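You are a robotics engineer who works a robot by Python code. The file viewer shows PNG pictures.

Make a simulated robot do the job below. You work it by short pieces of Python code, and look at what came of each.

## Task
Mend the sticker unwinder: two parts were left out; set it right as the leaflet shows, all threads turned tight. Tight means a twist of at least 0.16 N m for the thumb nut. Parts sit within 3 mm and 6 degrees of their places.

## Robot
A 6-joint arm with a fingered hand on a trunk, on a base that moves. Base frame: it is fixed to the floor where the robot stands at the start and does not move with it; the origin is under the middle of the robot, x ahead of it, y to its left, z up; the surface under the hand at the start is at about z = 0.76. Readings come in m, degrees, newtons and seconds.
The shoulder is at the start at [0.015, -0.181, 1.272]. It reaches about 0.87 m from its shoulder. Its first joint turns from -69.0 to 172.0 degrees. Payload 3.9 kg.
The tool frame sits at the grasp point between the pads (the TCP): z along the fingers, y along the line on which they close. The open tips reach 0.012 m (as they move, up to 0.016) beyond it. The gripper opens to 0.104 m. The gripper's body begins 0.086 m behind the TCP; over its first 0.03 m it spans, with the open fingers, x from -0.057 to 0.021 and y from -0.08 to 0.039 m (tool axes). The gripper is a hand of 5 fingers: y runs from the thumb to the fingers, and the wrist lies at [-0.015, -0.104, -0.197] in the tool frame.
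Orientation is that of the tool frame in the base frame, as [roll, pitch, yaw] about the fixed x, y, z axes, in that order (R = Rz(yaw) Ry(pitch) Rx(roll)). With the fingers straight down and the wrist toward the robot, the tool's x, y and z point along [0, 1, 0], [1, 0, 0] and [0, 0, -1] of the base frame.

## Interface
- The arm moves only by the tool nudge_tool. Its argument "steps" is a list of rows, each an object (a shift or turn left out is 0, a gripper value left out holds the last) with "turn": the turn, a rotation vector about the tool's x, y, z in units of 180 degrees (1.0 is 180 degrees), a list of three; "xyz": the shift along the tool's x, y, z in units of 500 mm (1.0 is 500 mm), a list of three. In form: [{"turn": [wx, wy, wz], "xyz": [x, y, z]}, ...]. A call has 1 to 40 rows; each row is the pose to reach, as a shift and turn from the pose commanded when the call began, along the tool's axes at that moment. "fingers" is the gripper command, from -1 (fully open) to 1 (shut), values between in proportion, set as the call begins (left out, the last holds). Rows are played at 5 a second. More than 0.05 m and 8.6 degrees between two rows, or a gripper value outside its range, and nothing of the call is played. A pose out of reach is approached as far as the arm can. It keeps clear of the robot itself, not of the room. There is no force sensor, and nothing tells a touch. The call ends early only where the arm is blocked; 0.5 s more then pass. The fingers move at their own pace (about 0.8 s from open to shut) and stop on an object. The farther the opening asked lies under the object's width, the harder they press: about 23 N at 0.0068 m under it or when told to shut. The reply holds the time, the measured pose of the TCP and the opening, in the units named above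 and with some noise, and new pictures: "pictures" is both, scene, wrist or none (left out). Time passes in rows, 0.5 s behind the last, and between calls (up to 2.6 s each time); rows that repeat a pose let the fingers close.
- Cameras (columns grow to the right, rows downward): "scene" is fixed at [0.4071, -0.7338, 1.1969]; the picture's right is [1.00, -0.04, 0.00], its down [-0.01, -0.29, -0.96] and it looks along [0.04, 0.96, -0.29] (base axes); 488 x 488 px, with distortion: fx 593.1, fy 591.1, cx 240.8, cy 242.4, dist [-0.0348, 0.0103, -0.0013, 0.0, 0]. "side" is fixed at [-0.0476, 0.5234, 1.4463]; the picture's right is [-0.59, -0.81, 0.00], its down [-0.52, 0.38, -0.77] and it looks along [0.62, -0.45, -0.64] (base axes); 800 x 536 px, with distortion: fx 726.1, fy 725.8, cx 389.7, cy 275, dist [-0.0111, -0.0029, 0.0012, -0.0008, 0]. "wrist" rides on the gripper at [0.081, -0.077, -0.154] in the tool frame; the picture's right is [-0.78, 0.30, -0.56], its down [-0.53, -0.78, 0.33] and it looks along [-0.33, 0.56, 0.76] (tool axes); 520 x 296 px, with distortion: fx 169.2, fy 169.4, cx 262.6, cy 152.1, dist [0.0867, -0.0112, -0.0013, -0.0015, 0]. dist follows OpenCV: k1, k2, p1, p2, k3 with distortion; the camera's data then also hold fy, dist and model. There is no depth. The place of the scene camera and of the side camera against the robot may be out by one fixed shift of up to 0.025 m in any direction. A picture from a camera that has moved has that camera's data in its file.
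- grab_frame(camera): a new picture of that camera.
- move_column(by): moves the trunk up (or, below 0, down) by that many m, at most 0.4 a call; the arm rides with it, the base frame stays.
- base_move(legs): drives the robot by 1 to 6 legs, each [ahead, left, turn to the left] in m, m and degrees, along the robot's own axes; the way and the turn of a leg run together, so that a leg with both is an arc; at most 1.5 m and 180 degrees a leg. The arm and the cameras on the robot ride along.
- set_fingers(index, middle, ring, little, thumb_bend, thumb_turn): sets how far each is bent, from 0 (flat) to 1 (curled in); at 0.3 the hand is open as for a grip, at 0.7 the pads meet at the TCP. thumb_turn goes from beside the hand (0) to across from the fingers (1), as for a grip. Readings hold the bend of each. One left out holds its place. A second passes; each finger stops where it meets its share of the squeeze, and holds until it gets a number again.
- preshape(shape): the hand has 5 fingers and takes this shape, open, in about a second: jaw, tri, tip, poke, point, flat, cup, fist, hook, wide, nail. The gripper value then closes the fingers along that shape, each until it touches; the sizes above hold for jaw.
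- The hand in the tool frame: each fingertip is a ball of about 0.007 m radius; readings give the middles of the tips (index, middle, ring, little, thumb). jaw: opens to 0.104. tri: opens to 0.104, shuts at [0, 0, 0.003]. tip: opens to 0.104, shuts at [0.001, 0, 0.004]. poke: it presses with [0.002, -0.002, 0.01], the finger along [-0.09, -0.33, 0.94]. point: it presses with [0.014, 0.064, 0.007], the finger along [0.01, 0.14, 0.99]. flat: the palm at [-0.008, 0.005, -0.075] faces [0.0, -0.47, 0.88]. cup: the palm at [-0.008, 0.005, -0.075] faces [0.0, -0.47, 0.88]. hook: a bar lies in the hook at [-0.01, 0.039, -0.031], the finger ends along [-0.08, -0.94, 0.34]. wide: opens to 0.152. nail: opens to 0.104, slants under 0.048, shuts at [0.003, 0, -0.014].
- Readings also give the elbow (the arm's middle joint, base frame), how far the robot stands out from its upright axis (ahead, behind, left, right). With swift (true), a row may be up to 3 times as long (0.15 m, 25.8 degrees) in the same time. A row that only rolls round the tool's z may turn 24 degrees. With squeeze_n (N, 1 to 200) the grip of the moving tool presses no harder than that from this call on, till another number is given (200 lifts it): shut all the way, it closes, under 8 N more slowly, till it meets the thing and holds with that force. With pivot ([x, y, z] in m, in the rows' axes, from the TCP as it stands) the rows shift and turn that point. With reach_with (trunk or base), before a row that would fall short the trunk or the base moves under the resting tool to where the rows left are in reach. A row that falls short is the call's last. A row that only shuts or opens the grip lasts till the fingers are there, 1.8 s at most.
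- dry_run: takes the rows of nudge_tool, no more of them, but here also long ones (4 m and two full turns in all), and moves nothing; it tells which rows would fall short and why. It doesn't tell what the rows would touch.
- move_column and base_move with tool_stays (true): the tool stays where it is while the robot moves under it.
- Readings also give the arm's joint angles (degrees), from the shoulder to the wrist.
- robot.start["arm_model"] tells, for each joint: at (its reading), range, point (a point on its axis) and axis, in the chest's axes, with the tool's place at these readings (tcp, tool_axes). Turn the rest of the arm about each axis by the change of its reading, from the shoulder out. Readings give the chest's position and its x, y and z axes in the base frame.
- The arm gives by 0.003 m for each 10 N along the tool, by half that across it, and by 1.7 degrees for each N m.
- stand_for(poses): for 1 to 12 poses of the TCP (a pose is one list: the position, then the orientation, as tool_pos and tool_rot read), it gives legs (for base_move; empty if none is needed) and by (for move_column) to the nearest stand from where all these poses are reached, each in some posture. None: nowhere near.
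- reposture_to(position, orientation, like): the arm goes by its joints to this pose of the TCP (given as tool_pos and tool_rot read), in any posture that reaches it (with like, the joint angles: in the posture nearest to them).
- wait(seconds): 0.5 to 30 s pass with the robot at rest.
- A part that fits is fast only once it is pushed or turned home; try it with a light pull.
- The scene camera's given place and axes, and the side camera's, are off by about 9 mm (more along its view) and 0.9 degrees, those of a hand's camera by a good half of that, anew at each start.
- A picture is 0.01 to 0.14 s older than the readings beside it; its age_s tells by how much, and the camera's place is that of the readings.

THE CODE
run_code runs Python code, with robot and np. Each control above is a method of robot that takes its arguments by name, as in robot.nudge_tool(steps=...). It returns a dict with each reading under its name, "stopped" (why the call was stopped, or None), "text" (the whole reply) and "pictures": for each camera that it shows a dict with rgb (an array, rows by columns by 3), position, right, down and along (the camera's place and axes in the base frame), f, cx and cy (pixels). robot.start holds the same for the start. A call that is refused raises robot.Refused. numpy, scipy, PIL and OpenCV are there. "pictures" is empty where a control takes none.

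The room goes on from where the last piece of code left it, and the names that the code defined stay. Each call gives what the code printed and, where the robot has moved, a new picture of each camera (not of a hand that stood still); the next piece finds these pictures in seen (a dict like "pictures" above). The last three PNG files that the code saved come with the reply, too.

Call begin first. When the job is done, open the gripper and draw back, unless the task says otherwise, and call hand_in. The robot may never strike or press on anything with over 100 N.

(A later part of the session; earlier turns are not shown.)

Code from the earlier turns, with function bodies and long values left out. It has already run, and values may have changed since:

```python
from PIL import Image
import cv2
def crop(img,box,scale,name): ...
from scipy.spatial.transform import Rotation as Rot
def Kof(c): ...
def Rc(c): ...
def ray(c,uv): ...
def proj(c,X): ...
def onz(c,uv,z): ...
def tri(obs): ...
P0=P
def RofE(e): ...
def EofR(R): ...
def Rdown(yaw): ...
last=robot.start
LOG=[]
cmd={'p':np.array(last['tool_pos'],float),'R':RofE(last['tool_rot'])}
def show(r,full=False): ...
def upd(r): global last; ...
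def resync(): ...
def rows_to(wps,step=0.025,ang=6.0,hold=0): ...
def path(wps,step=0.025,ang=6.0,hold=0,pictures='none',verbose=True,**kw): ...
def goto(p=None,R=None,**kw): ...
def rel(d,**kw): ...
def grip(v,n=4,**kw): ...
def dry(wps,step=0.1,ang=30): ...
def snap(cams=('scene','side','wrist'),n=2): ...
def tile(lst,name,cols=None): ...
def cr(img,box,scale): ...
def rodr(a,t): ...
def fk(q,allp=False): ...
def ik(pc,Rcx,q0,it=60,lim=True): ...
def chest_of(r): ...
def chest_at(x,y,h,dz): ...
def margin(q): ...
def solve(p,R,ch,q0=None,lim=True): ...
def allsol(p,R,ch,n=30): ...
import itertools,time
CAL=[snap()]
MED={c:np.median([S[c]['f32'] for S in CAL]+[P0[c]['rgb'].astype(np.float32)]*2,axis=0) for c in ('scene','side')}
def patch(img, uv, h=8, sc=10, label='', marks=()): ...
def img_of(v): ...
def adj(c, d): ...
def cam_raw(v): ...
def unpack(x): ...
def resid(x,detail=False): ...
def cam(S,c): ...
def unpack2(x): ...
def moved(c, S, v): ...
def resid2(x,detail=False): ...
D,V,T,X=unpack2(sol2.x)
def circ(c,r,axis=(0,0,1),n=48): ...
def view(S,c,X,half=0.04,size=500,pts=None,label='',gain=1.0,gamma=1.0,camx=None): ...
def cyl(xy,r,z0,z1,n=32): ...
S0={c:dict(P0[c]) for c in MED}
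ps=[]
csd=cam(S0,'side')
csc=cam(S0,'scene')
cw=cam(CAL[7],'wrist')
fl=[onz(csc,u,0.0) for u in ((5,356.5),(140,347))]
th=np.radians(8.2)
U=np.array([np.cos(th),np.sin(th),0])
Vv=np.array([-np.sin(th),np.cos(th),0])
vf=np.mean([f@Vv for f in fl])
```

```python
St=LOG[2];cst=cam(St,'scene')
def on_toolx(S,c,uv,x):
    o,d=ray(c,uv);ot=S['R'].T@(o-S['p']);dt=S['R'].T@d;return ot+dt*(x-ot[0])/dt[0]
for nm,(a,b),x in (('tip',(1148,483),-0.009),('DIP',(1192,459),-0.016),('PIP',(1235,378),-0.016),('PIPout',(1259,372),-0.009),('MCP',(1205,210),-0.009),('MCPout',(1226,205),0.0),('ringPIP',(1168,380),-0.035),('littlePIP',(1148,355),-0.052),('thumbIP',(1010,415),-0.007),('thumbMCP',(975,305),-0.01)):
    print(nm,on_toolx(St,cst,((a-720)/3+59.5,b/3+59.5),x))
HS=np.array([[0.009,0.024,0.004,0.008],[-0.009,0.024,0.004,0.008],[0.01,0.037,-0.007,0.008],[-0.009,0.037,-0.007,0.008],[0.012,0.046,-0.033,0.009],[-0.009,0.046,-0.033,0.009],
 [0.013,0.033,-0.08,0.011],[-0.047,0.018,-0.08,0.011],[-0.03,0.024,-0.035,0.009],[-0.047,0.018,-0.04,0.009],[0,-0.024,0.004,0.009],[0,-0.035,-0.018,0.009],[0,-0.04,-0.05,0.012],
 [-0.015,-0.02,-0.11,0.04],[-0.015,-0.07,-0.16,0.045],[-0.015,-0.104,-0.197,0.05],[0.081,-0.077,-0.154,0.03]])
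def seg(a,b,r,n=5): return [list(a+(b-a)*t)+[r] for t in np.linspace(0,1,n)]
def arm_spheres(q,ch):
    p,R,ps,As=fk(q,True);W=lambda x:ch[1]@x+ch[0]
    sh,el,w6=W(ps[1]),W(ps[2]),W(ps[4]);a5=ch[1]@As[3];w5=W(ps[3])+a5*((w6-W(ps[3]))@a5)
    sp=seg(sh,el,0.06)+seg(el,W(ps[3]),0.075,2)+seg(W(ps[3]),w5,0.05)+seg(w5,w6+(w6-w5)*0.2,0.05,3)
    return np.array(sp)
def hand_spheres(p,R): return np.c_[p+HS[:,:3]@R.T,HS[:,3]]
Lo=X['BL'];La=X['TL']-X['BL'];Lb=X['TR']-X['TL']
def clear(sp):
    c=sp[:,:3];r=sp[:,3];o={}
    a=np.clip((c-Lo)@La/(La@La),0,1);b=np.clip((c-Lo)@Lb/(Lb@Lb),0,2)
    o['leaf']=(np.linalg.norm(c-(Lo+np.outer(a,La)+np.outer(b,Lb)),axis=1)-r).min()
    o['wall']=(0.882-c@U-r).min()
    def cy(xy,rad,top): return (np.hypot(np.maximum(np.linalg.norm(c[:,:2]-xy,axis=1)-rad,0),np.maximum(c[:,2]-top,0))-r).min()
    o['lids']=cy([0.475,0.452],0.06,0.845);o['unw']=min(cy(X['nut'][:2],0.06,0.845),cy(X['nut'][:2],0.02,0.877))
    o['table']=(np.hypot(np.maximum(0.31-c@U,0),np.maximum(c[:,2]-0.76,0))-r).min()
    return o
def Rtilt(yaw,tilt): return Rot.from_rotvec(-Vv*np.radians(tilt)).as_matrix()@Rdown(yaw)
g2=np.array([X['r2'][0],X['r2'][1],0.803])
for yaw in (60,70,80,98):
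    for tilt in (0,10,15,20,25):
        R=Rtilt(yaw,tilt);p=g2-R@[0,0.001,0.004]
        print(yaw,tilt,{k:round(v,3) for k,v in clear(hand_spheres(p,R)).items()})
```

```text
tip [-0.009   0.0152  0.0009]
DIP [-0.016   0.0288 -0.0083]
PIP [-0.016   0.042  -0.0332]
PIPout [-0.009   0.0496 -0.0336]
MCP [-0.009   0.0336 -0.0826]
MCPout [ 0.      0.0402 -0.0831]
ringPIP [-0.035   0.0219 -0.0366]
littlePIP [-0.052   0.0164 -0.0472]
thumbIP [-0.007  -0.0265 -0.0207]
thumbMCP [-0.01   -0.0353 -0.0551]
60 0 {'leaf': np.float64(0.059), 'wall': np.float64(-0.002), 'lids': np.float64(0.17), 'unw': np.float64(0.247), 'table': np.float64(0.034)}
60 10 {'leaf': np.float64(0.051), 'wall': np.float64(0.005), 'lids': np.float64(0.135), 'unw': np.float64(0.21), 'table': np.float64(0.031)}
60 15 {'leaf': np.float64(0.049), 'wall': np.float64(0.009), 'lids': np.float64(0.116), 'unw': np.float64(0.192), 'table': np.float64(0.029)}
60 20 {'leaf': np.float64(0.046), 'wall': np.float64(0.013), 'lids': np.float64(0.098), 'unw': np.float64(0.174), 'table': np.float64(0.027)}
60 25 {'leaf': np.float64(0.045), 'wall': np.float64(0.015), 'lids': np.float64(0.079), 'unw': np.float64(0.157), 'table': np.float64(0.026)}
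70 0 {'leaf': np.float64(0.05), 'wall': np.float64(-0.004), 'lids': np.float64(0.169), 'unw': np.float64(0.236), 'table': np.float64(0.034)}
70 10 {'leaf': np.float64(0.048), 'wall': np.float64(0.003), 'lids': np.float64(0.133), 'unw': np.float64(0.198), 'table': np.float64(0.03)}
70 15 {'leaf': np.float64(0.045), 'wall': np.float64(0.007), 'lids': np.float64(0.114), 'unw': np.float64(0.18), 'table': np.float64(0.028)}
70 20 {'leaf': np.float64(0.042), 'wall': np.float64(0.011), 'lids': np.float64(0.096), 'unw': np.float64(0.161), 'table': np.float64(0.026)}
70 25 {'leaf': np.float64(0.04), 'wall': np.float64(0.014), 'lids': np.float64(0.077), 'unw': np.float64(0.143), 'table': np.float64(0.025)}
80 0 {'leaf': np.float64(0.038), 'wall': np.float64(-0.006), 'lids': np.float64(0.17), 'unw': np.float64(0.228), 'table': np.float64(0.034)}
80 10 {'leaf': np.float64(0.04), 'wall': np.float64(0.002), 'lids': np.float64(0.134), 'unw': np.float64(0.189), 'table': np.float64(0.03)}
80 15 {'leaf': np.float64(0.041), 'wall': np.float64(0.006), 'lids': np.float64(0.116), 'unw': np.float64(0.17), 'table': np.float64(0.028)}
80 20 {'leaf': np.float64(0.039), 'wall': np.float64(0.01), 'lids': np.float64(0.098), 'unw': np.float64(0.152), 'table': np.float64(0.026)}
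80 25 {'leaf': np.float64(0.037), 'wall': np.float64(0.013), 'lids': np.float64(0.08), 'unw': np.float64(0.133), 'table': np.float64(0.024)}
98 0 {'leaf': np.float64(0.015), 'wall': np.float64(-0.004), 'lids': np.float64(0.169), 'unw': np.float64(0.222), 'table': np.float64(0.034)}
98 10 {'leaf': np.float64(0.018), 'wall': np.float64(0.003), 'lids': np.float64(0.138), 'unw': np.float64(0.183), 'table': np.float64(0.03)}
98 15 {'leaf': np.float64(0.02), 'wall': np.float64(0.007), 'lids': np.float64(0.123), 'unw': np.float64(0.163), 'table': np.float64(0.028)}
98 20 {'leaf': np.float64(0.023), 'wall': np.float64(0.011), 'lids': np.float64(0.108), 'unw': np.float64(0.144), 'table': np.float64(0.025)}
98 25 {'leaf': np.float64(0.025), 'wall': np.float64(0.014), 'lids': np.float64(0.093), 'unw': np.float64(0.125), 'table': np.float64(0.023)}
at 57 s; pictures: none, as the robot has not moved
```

```python
def Rtx(yaw,tilt): return Rdown(yaw)@Rot.from_rotvec([-np.radians(tilt),0,0]).as_matrix()
print(Rtx(88,17)[:,2])
t0=time.time();res=[]
Rg=Rtx(86,17);pg=g2-Rg@[0,0.001,0.004]
keys=[(pg,Rg),(pg+[0,0,0.06],Rg),(pg+[0,0,0.10]-0.1*U,Rg),(pg+[0,0,0.13]-0.22*U,Rdown(100))]
for u,v,h,dz in itertools.product((-0.08,-0.03,0.02),(0.15,0.25,0.35,0.45),(20,35,50,65,80),(0.05,-0.03,-0.1)):
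    b=u*U+v*Vv;ch=chest_at(b[0],b[1],h,dz)
    q=np.array([30,10,0,60,0,-70,30.]);m=99;qs=[];cl=[]
    for p,R in keys:
        q,ok=ik(ch[1].T@(p-ch[0]),ch[1].T@R,q,it=20)
        if not ok:m=-1;break
        m=min(m,margin(q));qs.append(q.copy());cl.append(min(clear(arm_spheres(q,ch)).values()))
    if m>0:res.append((m,min(cl),u,v,h,dz,qs))
res.sort(key=lambda a:-a[0]);print(time.time()-t0,len(res))
for r_ in res[:30]:print(round(r_[0]),round(r_[1],3),r_[2:6],np.round(r_[6][0]),np.round(r_[6][-1]))
```

```text
[ 0.2922 -0.0102 -0.9563]
3.904378652572632 15
26 0.033 (0.02, 0.45, 35, -0.03) [ 42.  20.   0.  34. -22. -30.  47.] [  3.  48.   0. 118.  26. -84.  43.]
23 0.048 (0.02, 0.25, 65, 0.05) [ 26.  30.   0.  31. -34. -35.  87.] [-34.  73.   0. 121.  18. -71. 101.]
21 -0.005 (0.02, 0.45, 35, -0.1) [ 39.  22.   0.  52. -12. -45.  37.] [  8.  57.   0. 123.  36. -90.  48.]
18 0.028 (0.02, 0.35, 35, -0.03) [ 49.  11.   0.  23. -41. -30.  62.] [ 19.  15.   0. 113.  -0. -97.  25.]
14 0.011 (0.02, 0.25, 50, -0.03) [ 39.  18.   0.  37. -35. -43.  67.] [  14.   22.    0.  116.   -2. -101.   40.]
13 0.048 (0.02, 0.35, 50, 0.05) [ 39.  25.   0.  15. -50. -21.  88.] [-14.  49.   0. 117.  14. -75.  63.]
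11 0.039 (0.02, 0.45, 20, -0.1) [ 60.   5.   0.  19. -30. -29.  41.] [  34.   10.    0.  107.    4. -104.   10.]
11 0.004 (0.02, 0.25, 35, -0.1) [ 55.   3.   0.  27. -44. -42.  60.] [  35.   -5.    0.  105.  -20. -104.   15.]
11 0.012 (0.02, 0.15, 65, -0.03) [ 35.  25.   0.  40. -32. -50.  75.] [  10.   31.    0.  117.    1. -104.   56.]
10 0.037 (-0.03, 0.35, 50, -0.03) [ 50.  27.   0.  12. -37. -24.  69.] [ -6.  62.   0. 116.  29. -79.  64.]
9 -0.007 (-0.03, 0.25, 50, -0.1) [ 54.  20.   0.  25. -33. -41.  61.] [  28.   27.    0.  110.    4. -106.   37.]
8 -0.011 (0.02, 0.15, 50, -0.1) [ 52.  10.   0.  31. -42. -50.  67.] [  34.    2.    0.  105.  -22. -107.   27.]
7 -0.011 (0.02, 0.35, 35, -0.1) [ 45.  12.   0.  45. -27. -46.  45.] [  28.   16.    0.  116.    2. -108.   23.]
7 -0.002 (-0.03, 0.15, 65, -0.1) [ 48.  29.   0.  30. -30. -48.  67.] [  22.   39.    0.  111.   10. -108.   54.]
3 -0.037 (0.02, 0.25, 50, -0.1) [ 38.  20.   0.  54. -26. -55.  55.] [  23.   24.    0.  120.    1. -112.   37.]
at 57 s; pictures: none, as the robot has not moved
```

```python
t0=time.time();res=[]
def UV(u,v,z): return u*U+v*Vv+[0,0,z]
for k in X:print(k,round(X[k]@U,4),round(X[k]@Vv,4))
keys=[((0.37,0.176,0.82),125),((0.37,0.176,0.92),125),((0.438,0.168,0.82),125),((0.438,0.168,0.92),125),((0.413,0.28,0.87),120),((0.413,0.28,0.87),150),(UV(0.58,0.17,0.775),115),(UV(0.45,-0.08,0.775),110),((0.548,-0.088,0.81),100),((0.548,-0.088,0.87),100),((0.48,0.03,0.92),110)]
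for x,y,h,dz in itertools.product((-0.2,-0.15,-0.1,-0.05),(-0.15,-0.1,-0.05,0,0.05),(40,50,60,70),(0.05,0.0)):
    ch=chest_at(x,y,h,dz)
    q=np.array([0,15,0,100,0,-65,30.]);m=99;qs=[];cl=[]
    for p,yaw in keys:
        q,ok=ik(ch[1].T@(np.array(p)-ch[0]),ch[1].T@Rdown(yaw),q,it=20)
        if not ok:m=-1;break
        m=min(m,margin(q));qs.append(q.copy())
    if m>0:res.append((m,x,y,h,dz,qs))
res.sort(key=lambda a:-a[0]);print(time.time()-t0,len(res))
for r_ in res[:12]:print(round(r_[0]),r_[1:5],np.round(r_[5][0]),np.round(r_[5][-2]),[round(margin(q)) for q in r_[5]])
```

```text
BL 0.6462 0.1936
TL 0.794 0.1993
TR 0.8078 -0.2204
capA 0.3913 0.1213
capB 0.4573 0.1036
green 0.4792 0.026
nut 0.4491 0.2186
r1 0.5303 -0.1651
r2 0.8321 0.273
s1 0.3679 0.2745
s2 0.5101 0.2752
s3 0.3682 -0.0078
6.063109636306763 13
26 (-0.15, 0.05, 50, 0.05) [ -4.  12.   0. 102.   1. -62.  20.] [-29.  68.   0.  89.  28. -35.  67.] [35, 26, 43, 36, 26, 35, 30, 46, 51, 37, 34]
21 (-0.15, 0, 50, 0.0) [  4.   6.   0. 104.  -4. -72.  17.] [-28.  74.   0.  97.  30. -44.  73.] [29, 25, 38, 30, 21, 30, 32, 45, 53, 38, 22]
16 (-0.1, 0, 50, 0.05) [ -2.  -1.   0. 102. -11. -63.  16.] [-29.  63.   0. 100.  18. -46.  74.] [22, 21, 32, 34, 16, 24, 30, 47, 47, 37, 27]
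14 (-0.15, 0.05, 40, 0.0) [  6.   0.   0. 104.  -3. -72.   5.] [ -0.  52.   0.  91.  30. -59.  37.] [23, 23, 32, 29, 14, 22, 27, 48, 62, 53, 35]
12 (-0.05, -0.1, 60, 0.05) [  1.  -8.   0.  97. -24. -63.  27.] [-40.  65.   0. 111.   9. -56.  96.] [15, 12, 26, 27, 14, 21, 29, 42, 39, 26, 23]
11 (-0.1, -0.05, 50, 0.0) [  6.  -8.   0. 102. -16. -71.  13.] [-21.  62.   0. 107.  22. -59.  69.] [15, 13, 26, 27, 11, 19, 26, 40, 46, 37, 26]
9 (-0.1, 0.05, 40, 0.05) [ -1.  -6.   0. 103.  -9. -63.   4.] [-11.  49.   0.  96.  23. -53.  45.] [17, 15, 26, 27, 9, 17, 24, 49, 59, 48, 30]
8 (-0.05, -0.15, 60, 0.0) [ 10. -12.   0.  96. -27. -70.  25.] [-27.  61.   0. 116.  15. -70.  85.] [11, 8, 22, 22, 11, 17, 26, 37, 37, 28, 21]
7 (-0.1, 0.05, 40, 0.0) [  0.  -7.   0. 110.  -9. -72.   2.] [-16.  60.   0. 103.  28. -55.  54.] [16, 14, 27, 25, 7, 16, 24, 39, 50, 41, 24]
7 (-0.05, 0, 50, 0.05) [ -7. -10.   0. 107. -18. -62.  14.] [-49.  77.   0. 108.   5. -42. 104.] [13, 10, 25, 26, 9, 17, 26, 40, 38, 17, 7]
4 (-0.05, -0.05, 50, 0.05) [ -1. -14.   0.  99. -23. -61.  15.] [-23.  50.   0. 109.  11. -60.  67.] [9, 4, 20, 19, 6, 13, 23, 40, 46, 35, 24]
4 (-0.1, 0, 40, 0.0) [  6. -14.   0. 103. -15. -70.   2.] [ -3.  45.   0. 103.  21. -67.  43.] [9, 6, 20, 19, 4, 11, 20, 42, 50, 41, 28]
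at 57 s; pictures: none, as the robot has not moved
```

```python
def legs_to(x,y,h):
    x0,y0,h0=last['robot x, y, heading'];d=RofE([0,0,-h0])@[x-x0,y-y0,0]
    return [[float(d[0]),float(d[1]),0.0],[0.0,0.0,float(h-h0)]]
pm=np.array([0.55,0.35,0.95])
print(dry([(pm,Rdown(105))]))
for t in np.linspace(0,1,5):
    b=np.array([-0.122,0,60])*(1-t)+np.array([-0.016,0.25,60])*t
    ch=chest_at(*b,0.05);q,ok=solve(pm,Rdown(105),ch,[10,30,0,90,0,-70,40]);print(ok,np.round(q),{k:round(v,3) for k,v in clear(np.vstack([arm_spheres(q,ch),hand_spheres(pm,Rdown(105))])).items()})
ch=chest_at(-0.016,0.25,65,0.05);q,ok=solve(pm,Rdown(105),ch,[10,30,0,90,0,-70,40]);print(ok,np.round(q))
print(legs_to(-0.016,0.25,65))
```

```text
every row is in reach
fingertips at the last pose, as now bent (base frame): [[0.563, 0.364, 0.947], [0.568, 0.347, 0.947], [0.549, 0.325, 1.006], [0.551, 0.314, 1.013], [0.533, 0.347, 0.948]]
True [ 45.  12.   0.  54. -15. -69.  41.] {'leaf': np.float64(0.119), 'wall': np.float64(0.232), 'lids': np.float64(0.108), 'unw': np.float64(0.114), 'table': np.float64(0.177)}
True [ 31.  16.   0.  78. -10. -79.  40.] {'leaf': np.float64(0.119), 'wall': np.float64(0.232), 'lids': np.float64(0.108), 'unw': np.float64(0.114), 'table': np.float64(0.177)}
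True [ 18.  22.   0.  95.  -4. -85.  43.] {'leaf': np.float64(0.119), 'wall': np.float64(0.232), 'lids': np.float64(0.108), 'unw': np.float64(0.114), 'table': np.float64(0.177)}
True [  4.  32.   0. 110.   4. -87.  52.] {'leaf': np.float64(0.119), 'wall': np.float64(0.232), 'lids': np.float64(0.108), 'unw': np.float64(0.114), 'table': np.float64(0.177)}
True [-17.  51.   0. 123.  13. -81.  72.] {'leaf': np.float64(0.119), 'wall': np.float64(0.232), 'lids': np.float64(0.108), 'unw': np.float64(0.114), 'table': np.float64(0.177)}
False [-23.  55.   0. 125.  17. -82.  79.]
[[0.2700259661883803, 0.03350130719884956, 0.0], [0.0, 0.0, 5.0]]
at 57 s; pictures: scene, wrist, side
```

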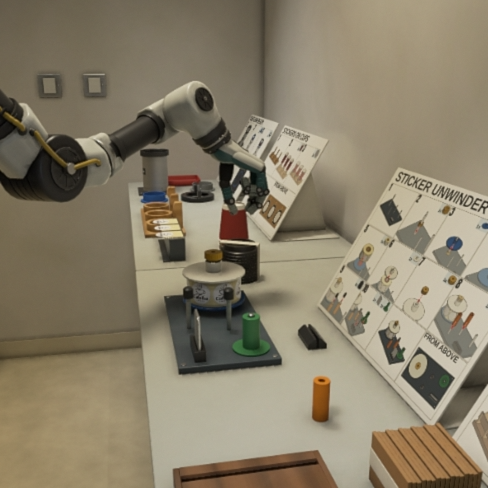

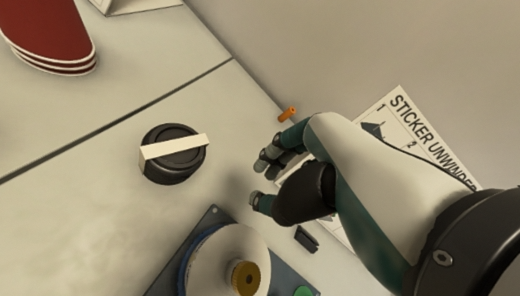

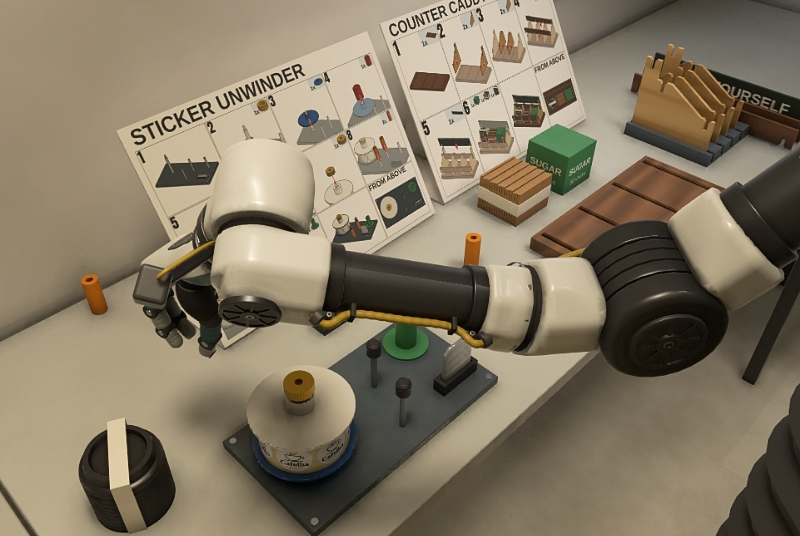

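```python
goto(pm,Rdown(105),hold=1)
r=upd(robot.base_move(legs=[[0.19,0.0235,0]],tool_stays=True));print(r['text']);resync()
if not r['stopped']:
    w=[(np.array([0.63,0.39,0.93]),Rtx(95,8))]
    print(dry(w))
    goto(*w[0],hold=1)
```

```text
t 58.8 pos [0.5494, 0.3502, 0.9501] rot [-179.6, 0.0, 105.1] open 0.0175 stopped None
t: 63.3
tool_pos: [0.5487, 0.3486, 0.9498]
tool_rot: [-179.7, -0.1, 105.2]
opening: 0.0175
shape: tri
bend: [0.63, 0.63, 0.95, 0.96, 0.64, 1.0]
fingertips: [[0.0084, 0.0157, 0.0037], [-0.009, 0.016, 0.0049], [-0.0251, -0.007, -0.055], [-0.0359, -0.0083, -0.0622], [-0.0004, -0.0164, 0.0036]]
joint angles: [7.0, 27.9, 0.0, 107.0, 1.1, -88.0, 48.4]
elbow: [0.281, 0.0719, 1.0335]
trunk travel left (down, up): [-0.424, 0.033]
robot x, y, heading: [-0.0437, 0.1748, 60.0]
stands out: [0.491, 0.318, 0.285, 0.49]
chest position: [-0.0562, 0.1467, 1.321]
chest axes: [[0.4971, 0.8677, -0.004], [-0.8677, 0.4971, 0.0034], [0.0049, 0.0018, 1.0]]
every row is in reach
fingertips at the last pose, as now bent (base frame): [[0.646, 0.399, 0.929], [0.647, 0.381, 0.929], [0.618, 0.363, 0.984], [0.617, 0.352, 0.991], [0.614, 0.388, 0.925]]
t 66.2 pos [0.6269, 0.392, 0.9296] rot [172.4, 0.1, 95.0] open 0.0175 stopped None
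at 66 s; pictures: scene, wrist, side
```

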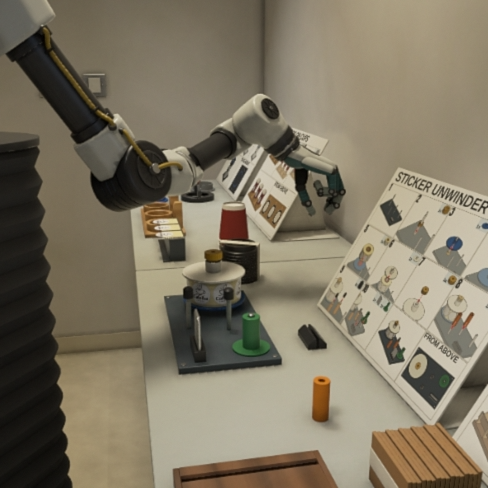

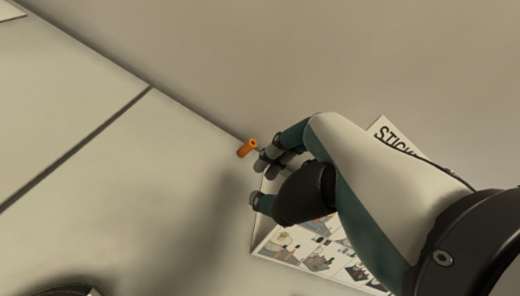

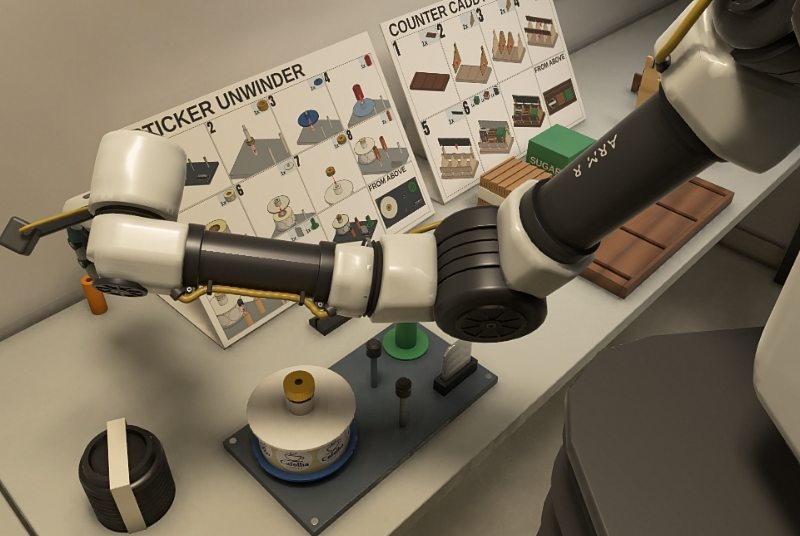

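```python
S=snap();R2V=[S]
r=upd(robot.base_move(legs=legs_to(-0.016,0.25,65),tool_stays=True));show(r,True);print(r['robot x, y, heading']);resync()
def check(wps,q0=None,n=4):
    ch=chest_of(last);q=np.array(last['joint angles'] if q0 is None else q0,float);pa,Ra=cmd['p'],cmd['R']
    for p,R in wps:
        cl={};m=99;okk=True
        for t in np.linspace(0,1,n+1)[1:]:
            pi=pa+(np.array(p)-pa)*t;Ri=Ra@Rot.from_rotvec(Rot.from_matrix(Ra.T@R).as_rotvec()*t).as_matrix()
            q,ok=solve(pi,Ri,ch,q);okk&=ok;m=min(m,margin(q))
            for k,v in clear(np.vstack([arm_spheres(q,ch),hand_spheres(pi,Ri)])).items():cl[k]=min(cl.get(k,9),round(float(v),3))
        print(np.round(p,3),okk,round(m),np.round(q).astype(int),cl);pa,Ra=np.array(p),R
    print(dry(wps).split('\n')[0])
check([(pg+[0,0,0.08]-0.07*U,Rg),(pg+[0,0,0.04]-0.015*U,Rg),(pg,Rg)])
```

```text
t 70.4 pos [0.6284, 0.3912, 0.9302] rot [172.1, -0.2, 95.1] open 0.0175 stopped None
  tips [[0.0084, 0.0157, 0.0037], [-0.009, 0.016, 0.0049], [-0.0251, -0.007, -0.055], [-0.0359, -0.0083, -0.0622], [-0.0004, -0.0164, 0.0036]] 
  bend [0.63, 0.63, 0.95, 0.96, 0.64, 1.0] joints [-6.4, 41.9, 0.0, 103.8, -1.0, -78.2, 72.5] elbow [0.3532, 0.0935, 1.076]
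[-0.0207, 0.2498, 65.6]
[0.713 0.379 0.887] True 41 [  4  35   0  77 -17 -63  78] {'leaf': 0.023, 'wall': 0.077, 'lids': 0.101, 'unw': 0.074, 'table': 0.107}
[0.768 0.387 0.847] True 49 [ 17  33   0  51 -23 -47  78] {'leaf': 0.02, 'wall': 0.022, 'lids': 0.073, 'unw': 0.062, 'table': 0.067}
[0.783 0.389 0.807] True 25 [ 28  30   0  27 -37 -33  88] {'leaf': 0.034, 'wall': 0.007, 'lids': 0.048, 'unw': 0.059, 'table': 0.027}
every row is in reach
at 72 s; pictures: scene, wrist, side
```

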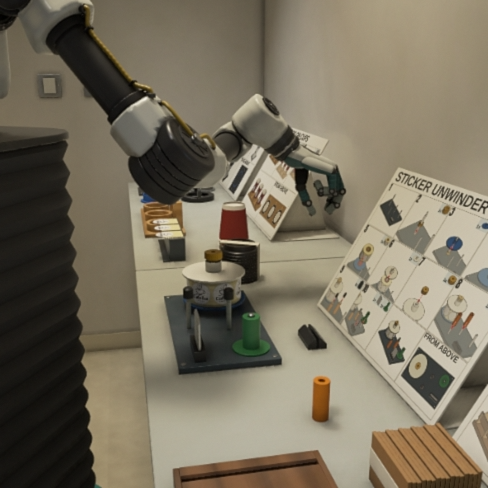

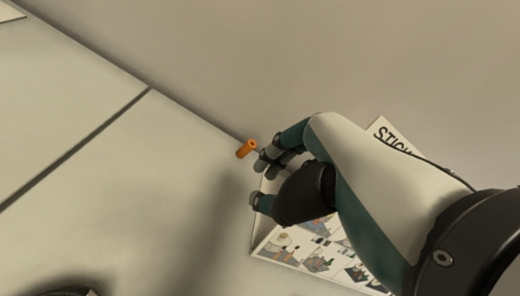

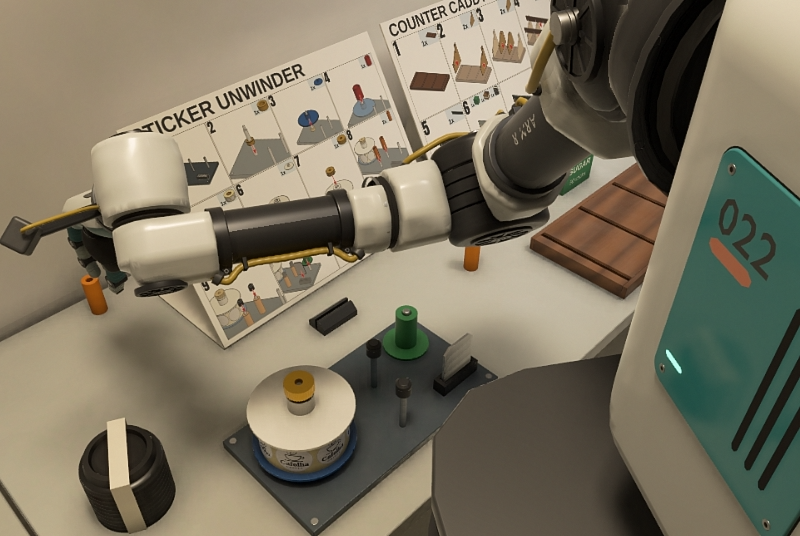

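```python
grip(0.35)
w=[(pg+[0,0,0.08]-0.07*U+0.03*Vv,Rg),(pg+[0,0,0.04]-0.02*U+0.005*Vv,Rg)]
check(w)
goto(*w[0],step=0.02,hold=1);S=snap();R2V.append(S)
goto(*w[1],step=0.012,hold=2);S=snap();R2V.append(S)
def tipsW(S): return (S['p']+S['tips']@S['R'].T)[[0,1,4]]
r2pts=[cyl(X['r2'],0.0107,0.7595,0.8145),circ([*X['r2'][:2],0.8145],0.0045,n=12)]
tile([view(S,c,[*X['r2'][:2],0.81],half=0.06,size=600,pts=r2pts+[tipsW(S)]) for S in R2V[-2:] for c in('wrist','side')],'a.png',2)
```

```text
t 74.0 pos [0.6304, 0.3912, 0.9287] rot [172.1, -0.1, 95.1] open 0.032 stopped None
[0.709 0.409 0.887] True 40 [  9  31   0  74 -21 -64  76] {'leaf': 0.048, 'wall': 0.077, 'lids': 0.101, 'unw': 0.062, 'table': 0.107}
[0.762 0.391 0.847] True 50 [ 17  32   0  52 -24 -48  79] {'leaf': 0.037, 'wall': 0.027, 'lids': 0.07, 'unw': 0.06, 'table': 0.067}
every row is in reach
t 76.2 pos [0.7109, 0.4087, 0.8858] rot [162.8, -0.1, 86.1] open 0.032 stopped None
t 78.8 pos [0.7626, 0.392, 0.8467] rot [162.8, 0.0, 86.2] open 0.032 stopped None
at 80 s; pictures: scene, wrist, side, a.png
```

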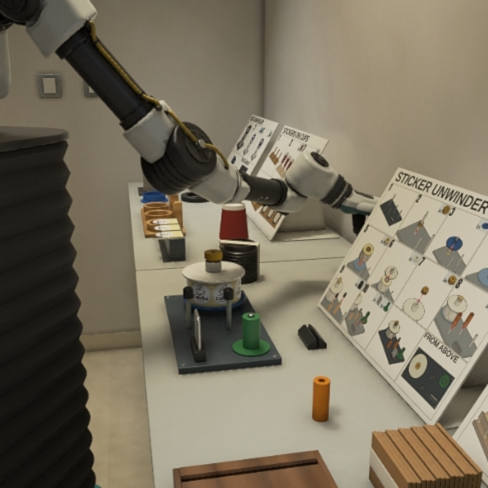

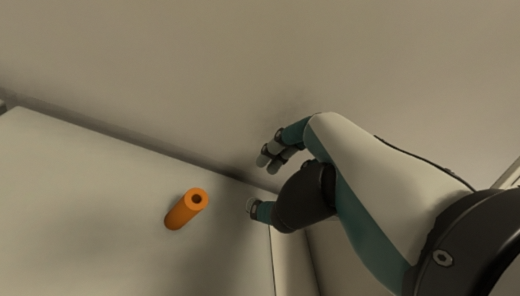

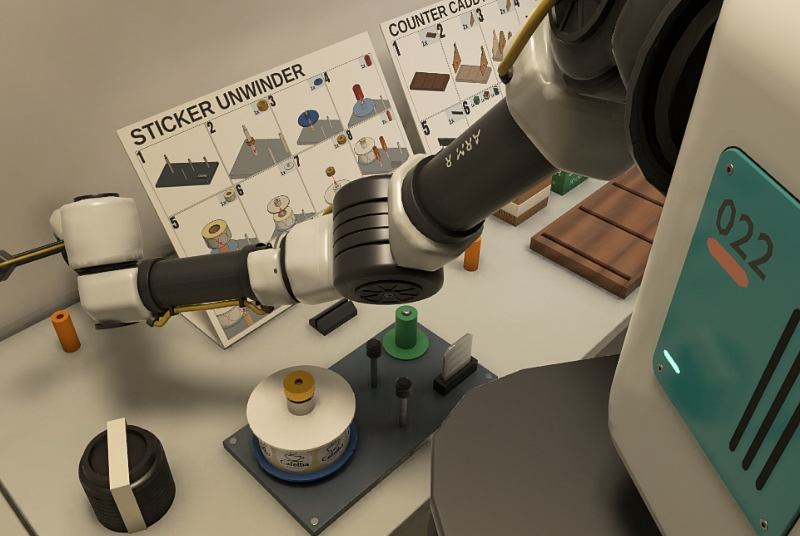

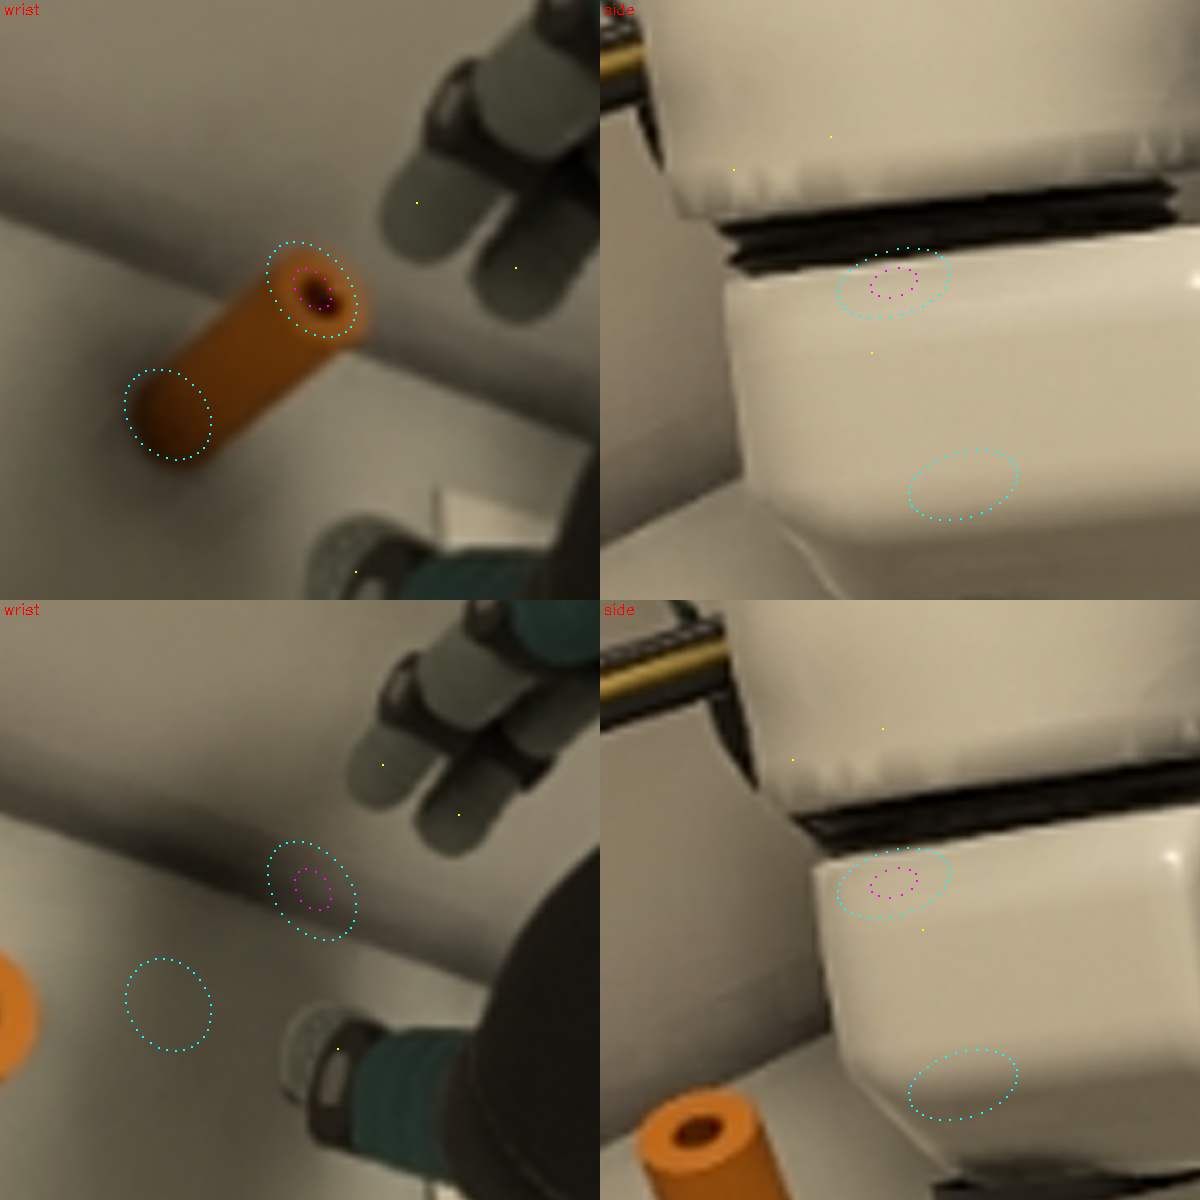

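```python
def hole(S,c,uv0,rad=4):
    # centre of the dark bore inside an orange top face
    img=S[c]['f32'];uv=np.array(uv0,float)
    for it in range(4):
        x0,y0=int(round(uv[0])),int(round(uv[1]));k=int(np.ceil(rad))+1
        yy,xx=np.mgrid[y0-k:y0+k+1,x0-k:x0+k+1];p=img[y0-k:y0+k+1,x0-k:x0+k+1,0]
        m=np.hypot(xx-uv[0],yy-uv[1])<=rad
        hi=np.percentile(p[m],80);w=np.clip(hi-p-0.15*(hi-p[m].min()),0,None)*m
        uv=np.array([(w*xx).sum(),(w*yy).sum()])/w.sum()
    return uv
robot.wait(seconds=2)
S=snap();R2V.append(S)
for Sx in R2V[-2:]:
    uw=hole(Sx,'wrist',(196.5,198.5),7);us=hole(Sx,'side',(59.5,314),4)
    print(uw,us,tri([(cam(Sx,'wrist'),uw),(cam(Sx,'side'),us)]),onz(cam(Sx,'wrist'),uw,0.8145),onz(cam(Sx,'side'),us,0.8145))
r2n=tri([(cam(S,'wrist'),uw),(cam(S,'side'),us)])[0];print(r2n@U,r2n@Vv)
r2pts=[cyl(r2n,0.0107,0.7595,0.8145),circ([*r2n[:2],0.8145],0.0045,n=12)]
tile([view(S,c,[*r2n[:2],0.80],half=0.06,size=600,pts=r2pts+[tipsW(S)]) for c in('wrist','side')],'a.png',2)
```

```text
[196.2209 198.606 ] [ 59.5852 315.971 ] (array([0.7324, 0.4433, 0.8166]), [0.0001, 0.0001]) [0.7336 0.4427 0.8145] [0.7349 0.4431 0.8145]
[196.242  198.5862] [ 59.5761 315.9739] (array([0.7323, 0.4433, 0.8166]), [0.0001, 0.0001]) [0.7336 0.4427 0.8145] [0.7349 0.4431 0.8145]
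0.7880764455504361 0.33428254680618985
at 83 s; pictures: scene, wrist, side, a.png
```

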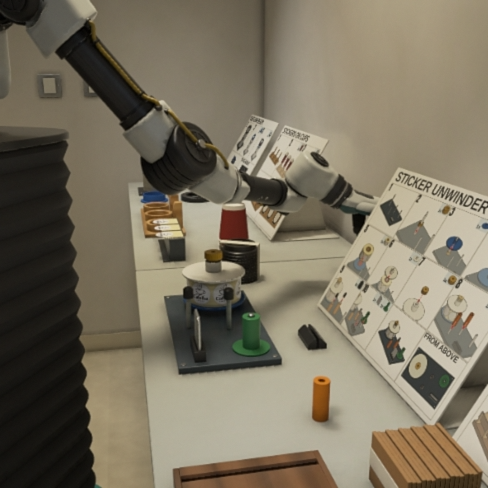

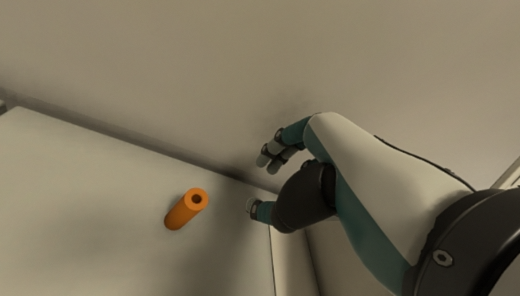

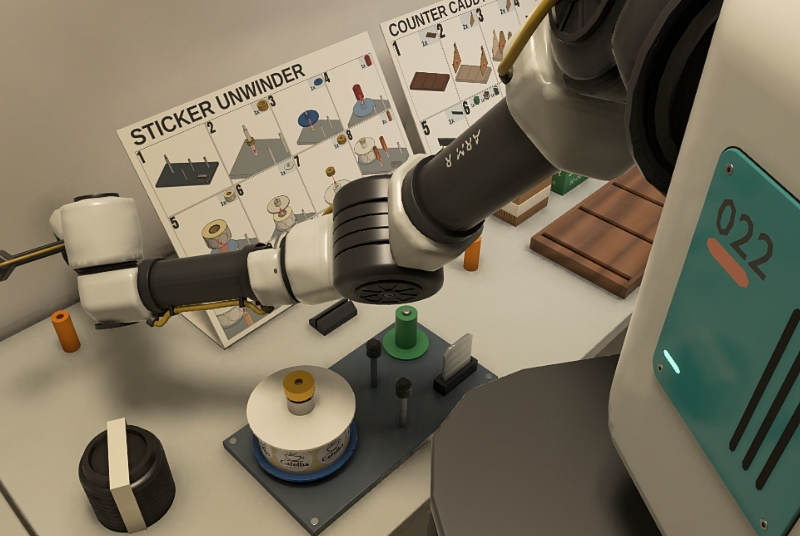

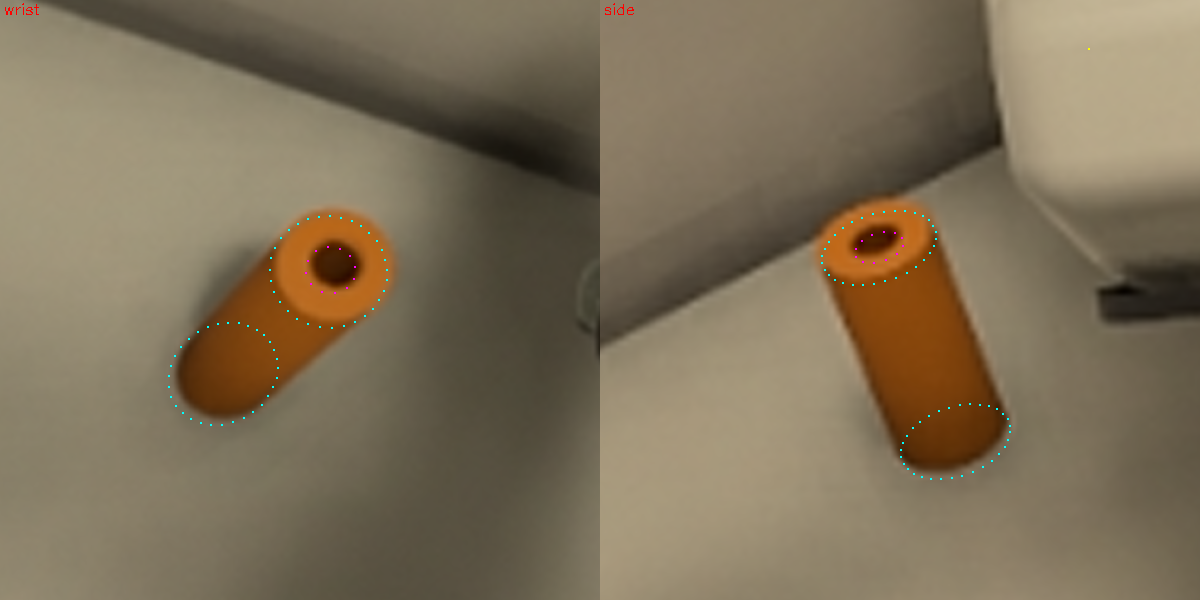

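```python
for yaw in (90,100,110):
    R=Rdown(yaw);pg=np.array([0.7327,0.4432,0.8045])-R@[0,0.001,0.004]
    print(yaw);check([(cmd['p']+[-0.01,0.01,0.02],Rg),(pg+[0,0,0.045],R),(pg,R)])
```

```text
90
[0.752 0.401 0.867] True 52 [ 15  32   0  59 -22 -54  76] {'leaf': 0.04, 'wall': 0.029, 'lids': 0.073, 'unw': 0.06, 'table': 0.072}
[0.732 0.443 0.854] True 50 [ 27  31   0  52  -3 -60  57] {'leaf': 0.056, 'wall': 0.036, 'lids': 0.097, 'unw': 0.07, 'table': 0.081}
[0.732 0.443 0.808] True 36 [ 31  28   0  38  -8 -49  59] {'leaf': 0.085, 'wall': 0.038, 'lids': 0.088, 'unw': 0.084, 'table': 0.035}
every row is in reach
100
[0.752 0.401 0.867] True 52 [ 15  32   0  59 -22 -54  76] {'leaf': 0.04, 'wall': 0.029, 'lids': 0.073, 'unw': 0.06, 'table': 0.072}
[0.732 0.443 0.854] True 54 [ 24  33   0  56   4 -56  46] {'leaf': 0.056, 'wall': 0.036, 'lids': 0.098, 'unw': 0.07, 'table': 0.081}
[0.732 0.443 0.808] True 40 [ 28  30   0  42   0 -46  47] {'leaf': 0.08, 'wall': 0.039, 'lids': 0.094, 'unw': 0.08, 'table': 0.035}
every row is in reach
110
[0.752 0.401 0.867] True 52 [ 15  32   0  59 -22 -54  76] {'leaf': 0.04, 'wall': 0.029, 'lids': 0.073, 'unw': 0.06, 'table': 0.072}
[0.732 0.443 0.854] True 56 [ 22  35   0  58  12 -53  35] {'leaf': 0.054, 'wall': 0.036, 'lids': 0.099, 'unw': 0.07, 'table': 0.081}
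[0.732 0.443 0.808] True 43 [ 26  32   0  45   9 -43  33] {'leaf': 0.068, 'wall': 0.039, 'lids': 0.103, 'unw': 0.082, 'table': 0.035}
every row is in reach
at 83 s; pictures: scene, wrist, side
```

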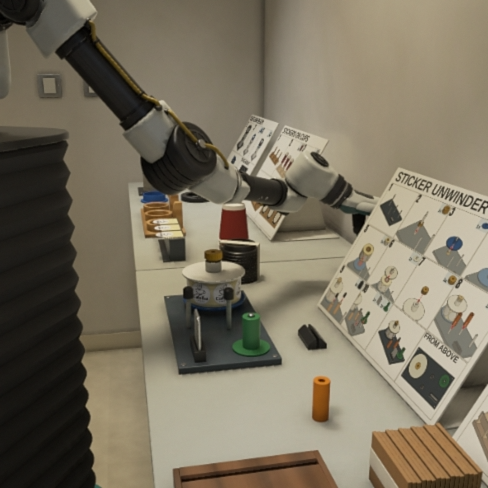

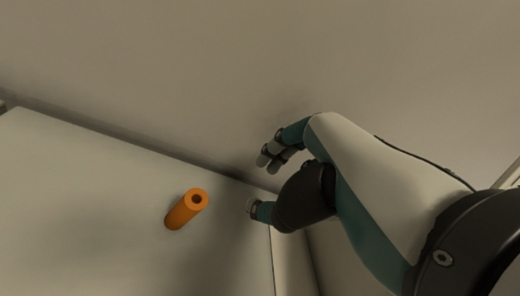

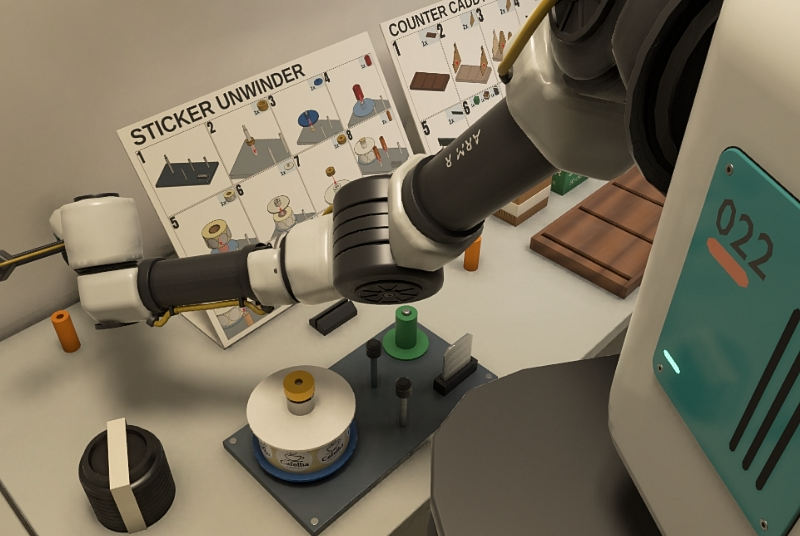

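```python
R=Rdown(110);pg=np.array([0.7327,0.4432,0.8045])-R@[0,0.001,0.004]
path([(cmd['p']+[-0.01,0.01,0.02],Rg),(pg+[0,0,0.045],R)],step=0.015,ang=4,hold=2,fingers=0.25)
S=snap();R2V.append(S)
r2pts=[cyl(r2n,0.0107,0.761,0.816),circ([*r2n[:2],0.816],0.0045,n=12)]
tile([view(S,c,[*r2n[:2],0.81],half=0.06,size=600,pts=r2pts+[tipsW(S)]) for c in('wrist','side')],'a.png',2)
```

```text
t 85.4 pos [0.7341, 0.4425, 0.8519] rot [180.0, 0.5, 109.8] open 0.0374 stopped None
at 86 s; pictures: scene, wrist, side, a.png
```

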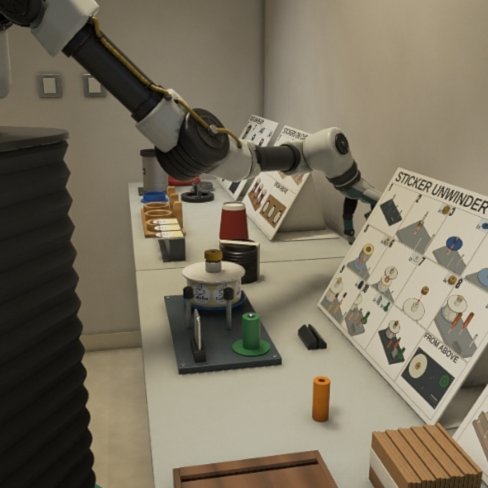

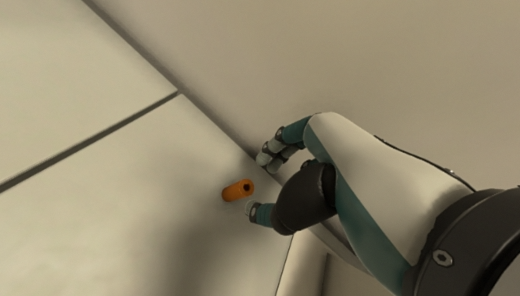

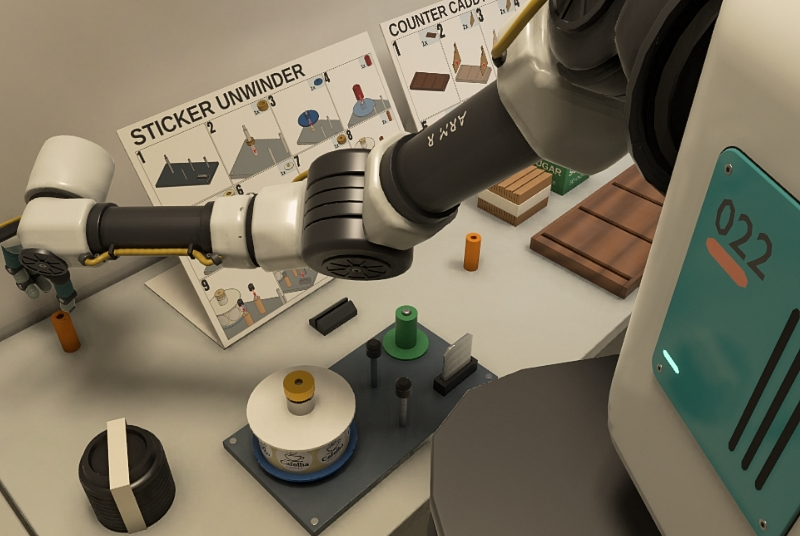

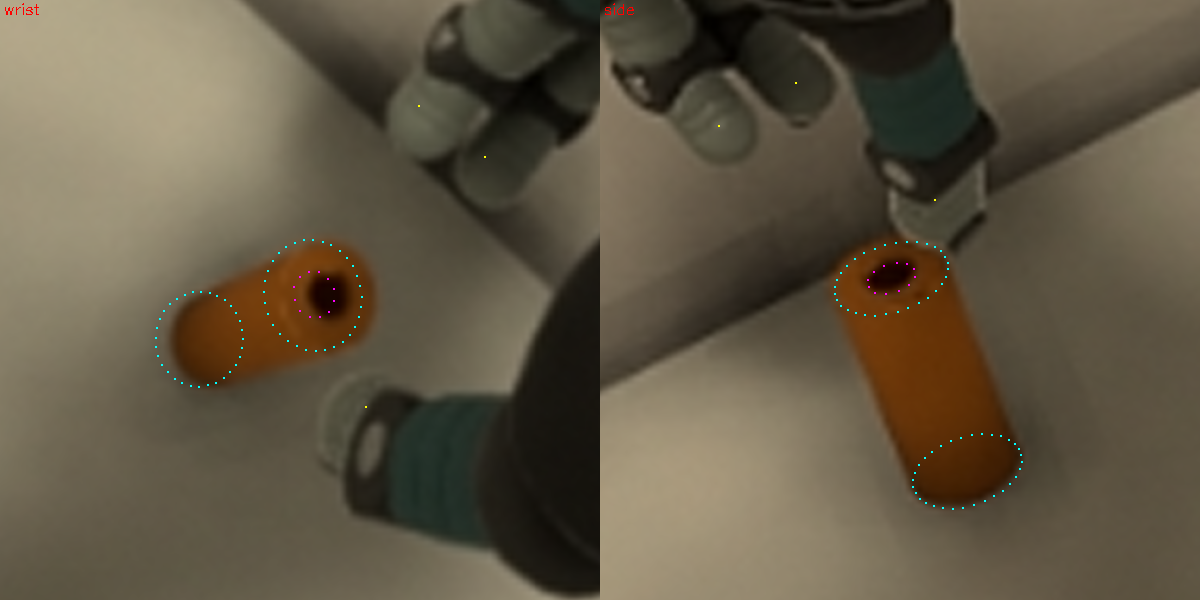

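```python
def in_tool(S,X_): return S['R'].T@(np.array(X_)-S['p'])
def wrist_top(S,guess,z,rad=6):
    cw=cam(S,'wrist');u=hole(S,'wrist',proj(cw,guess),rad);return onz(cw,u,z),u
pt,u=wrist_top(S,r2n,0.816);print(pt,in_tool(S,pt),'cmd',cmd['p'],'read',S['p'])
goto(pg+[0,0,0.012],step=0.008,hold=2)
S=snap();R2V.append(S)
pt,u=wrist_top(S,r2n,0.816);print(pt,in_tool(S,pt),'cmd',cmd['p'],'read',S['p'],S['tips'][[0,1,4]])
tile([view(S,c,[*r2n[:2],0.81],half=0.04,size=600,pts=r2pts+[tipsW(S)]) for c in('wrist','side')],'a.png',2)
```

```text
[0.7345 0.4406 0.816 ] [-0.0018 -0.0002  0.036 ] cmd [0.7318 0.4429 0.8535] read [0.734  0.4425 0.852 ]
t 87.9 pos [0.7341, 0.4426, 0.8203] rot [179.9, 0.4, 109.8] open 0.0374 stopped None
[0.7333 0.4418 0.816 ] [-0.0007 -0.0009  0.0043] cmd [0.7318 0.4429 0.8205] read [0.7339 0.4428 0.8203] [[ 0.0091  0.0272  0.0039]
 [-0.0078  0.0261  0.0043]
 [-0.0003 -0.027   0.0029]]
at 89 s; pictures: scene, wrist, side, a.png
```

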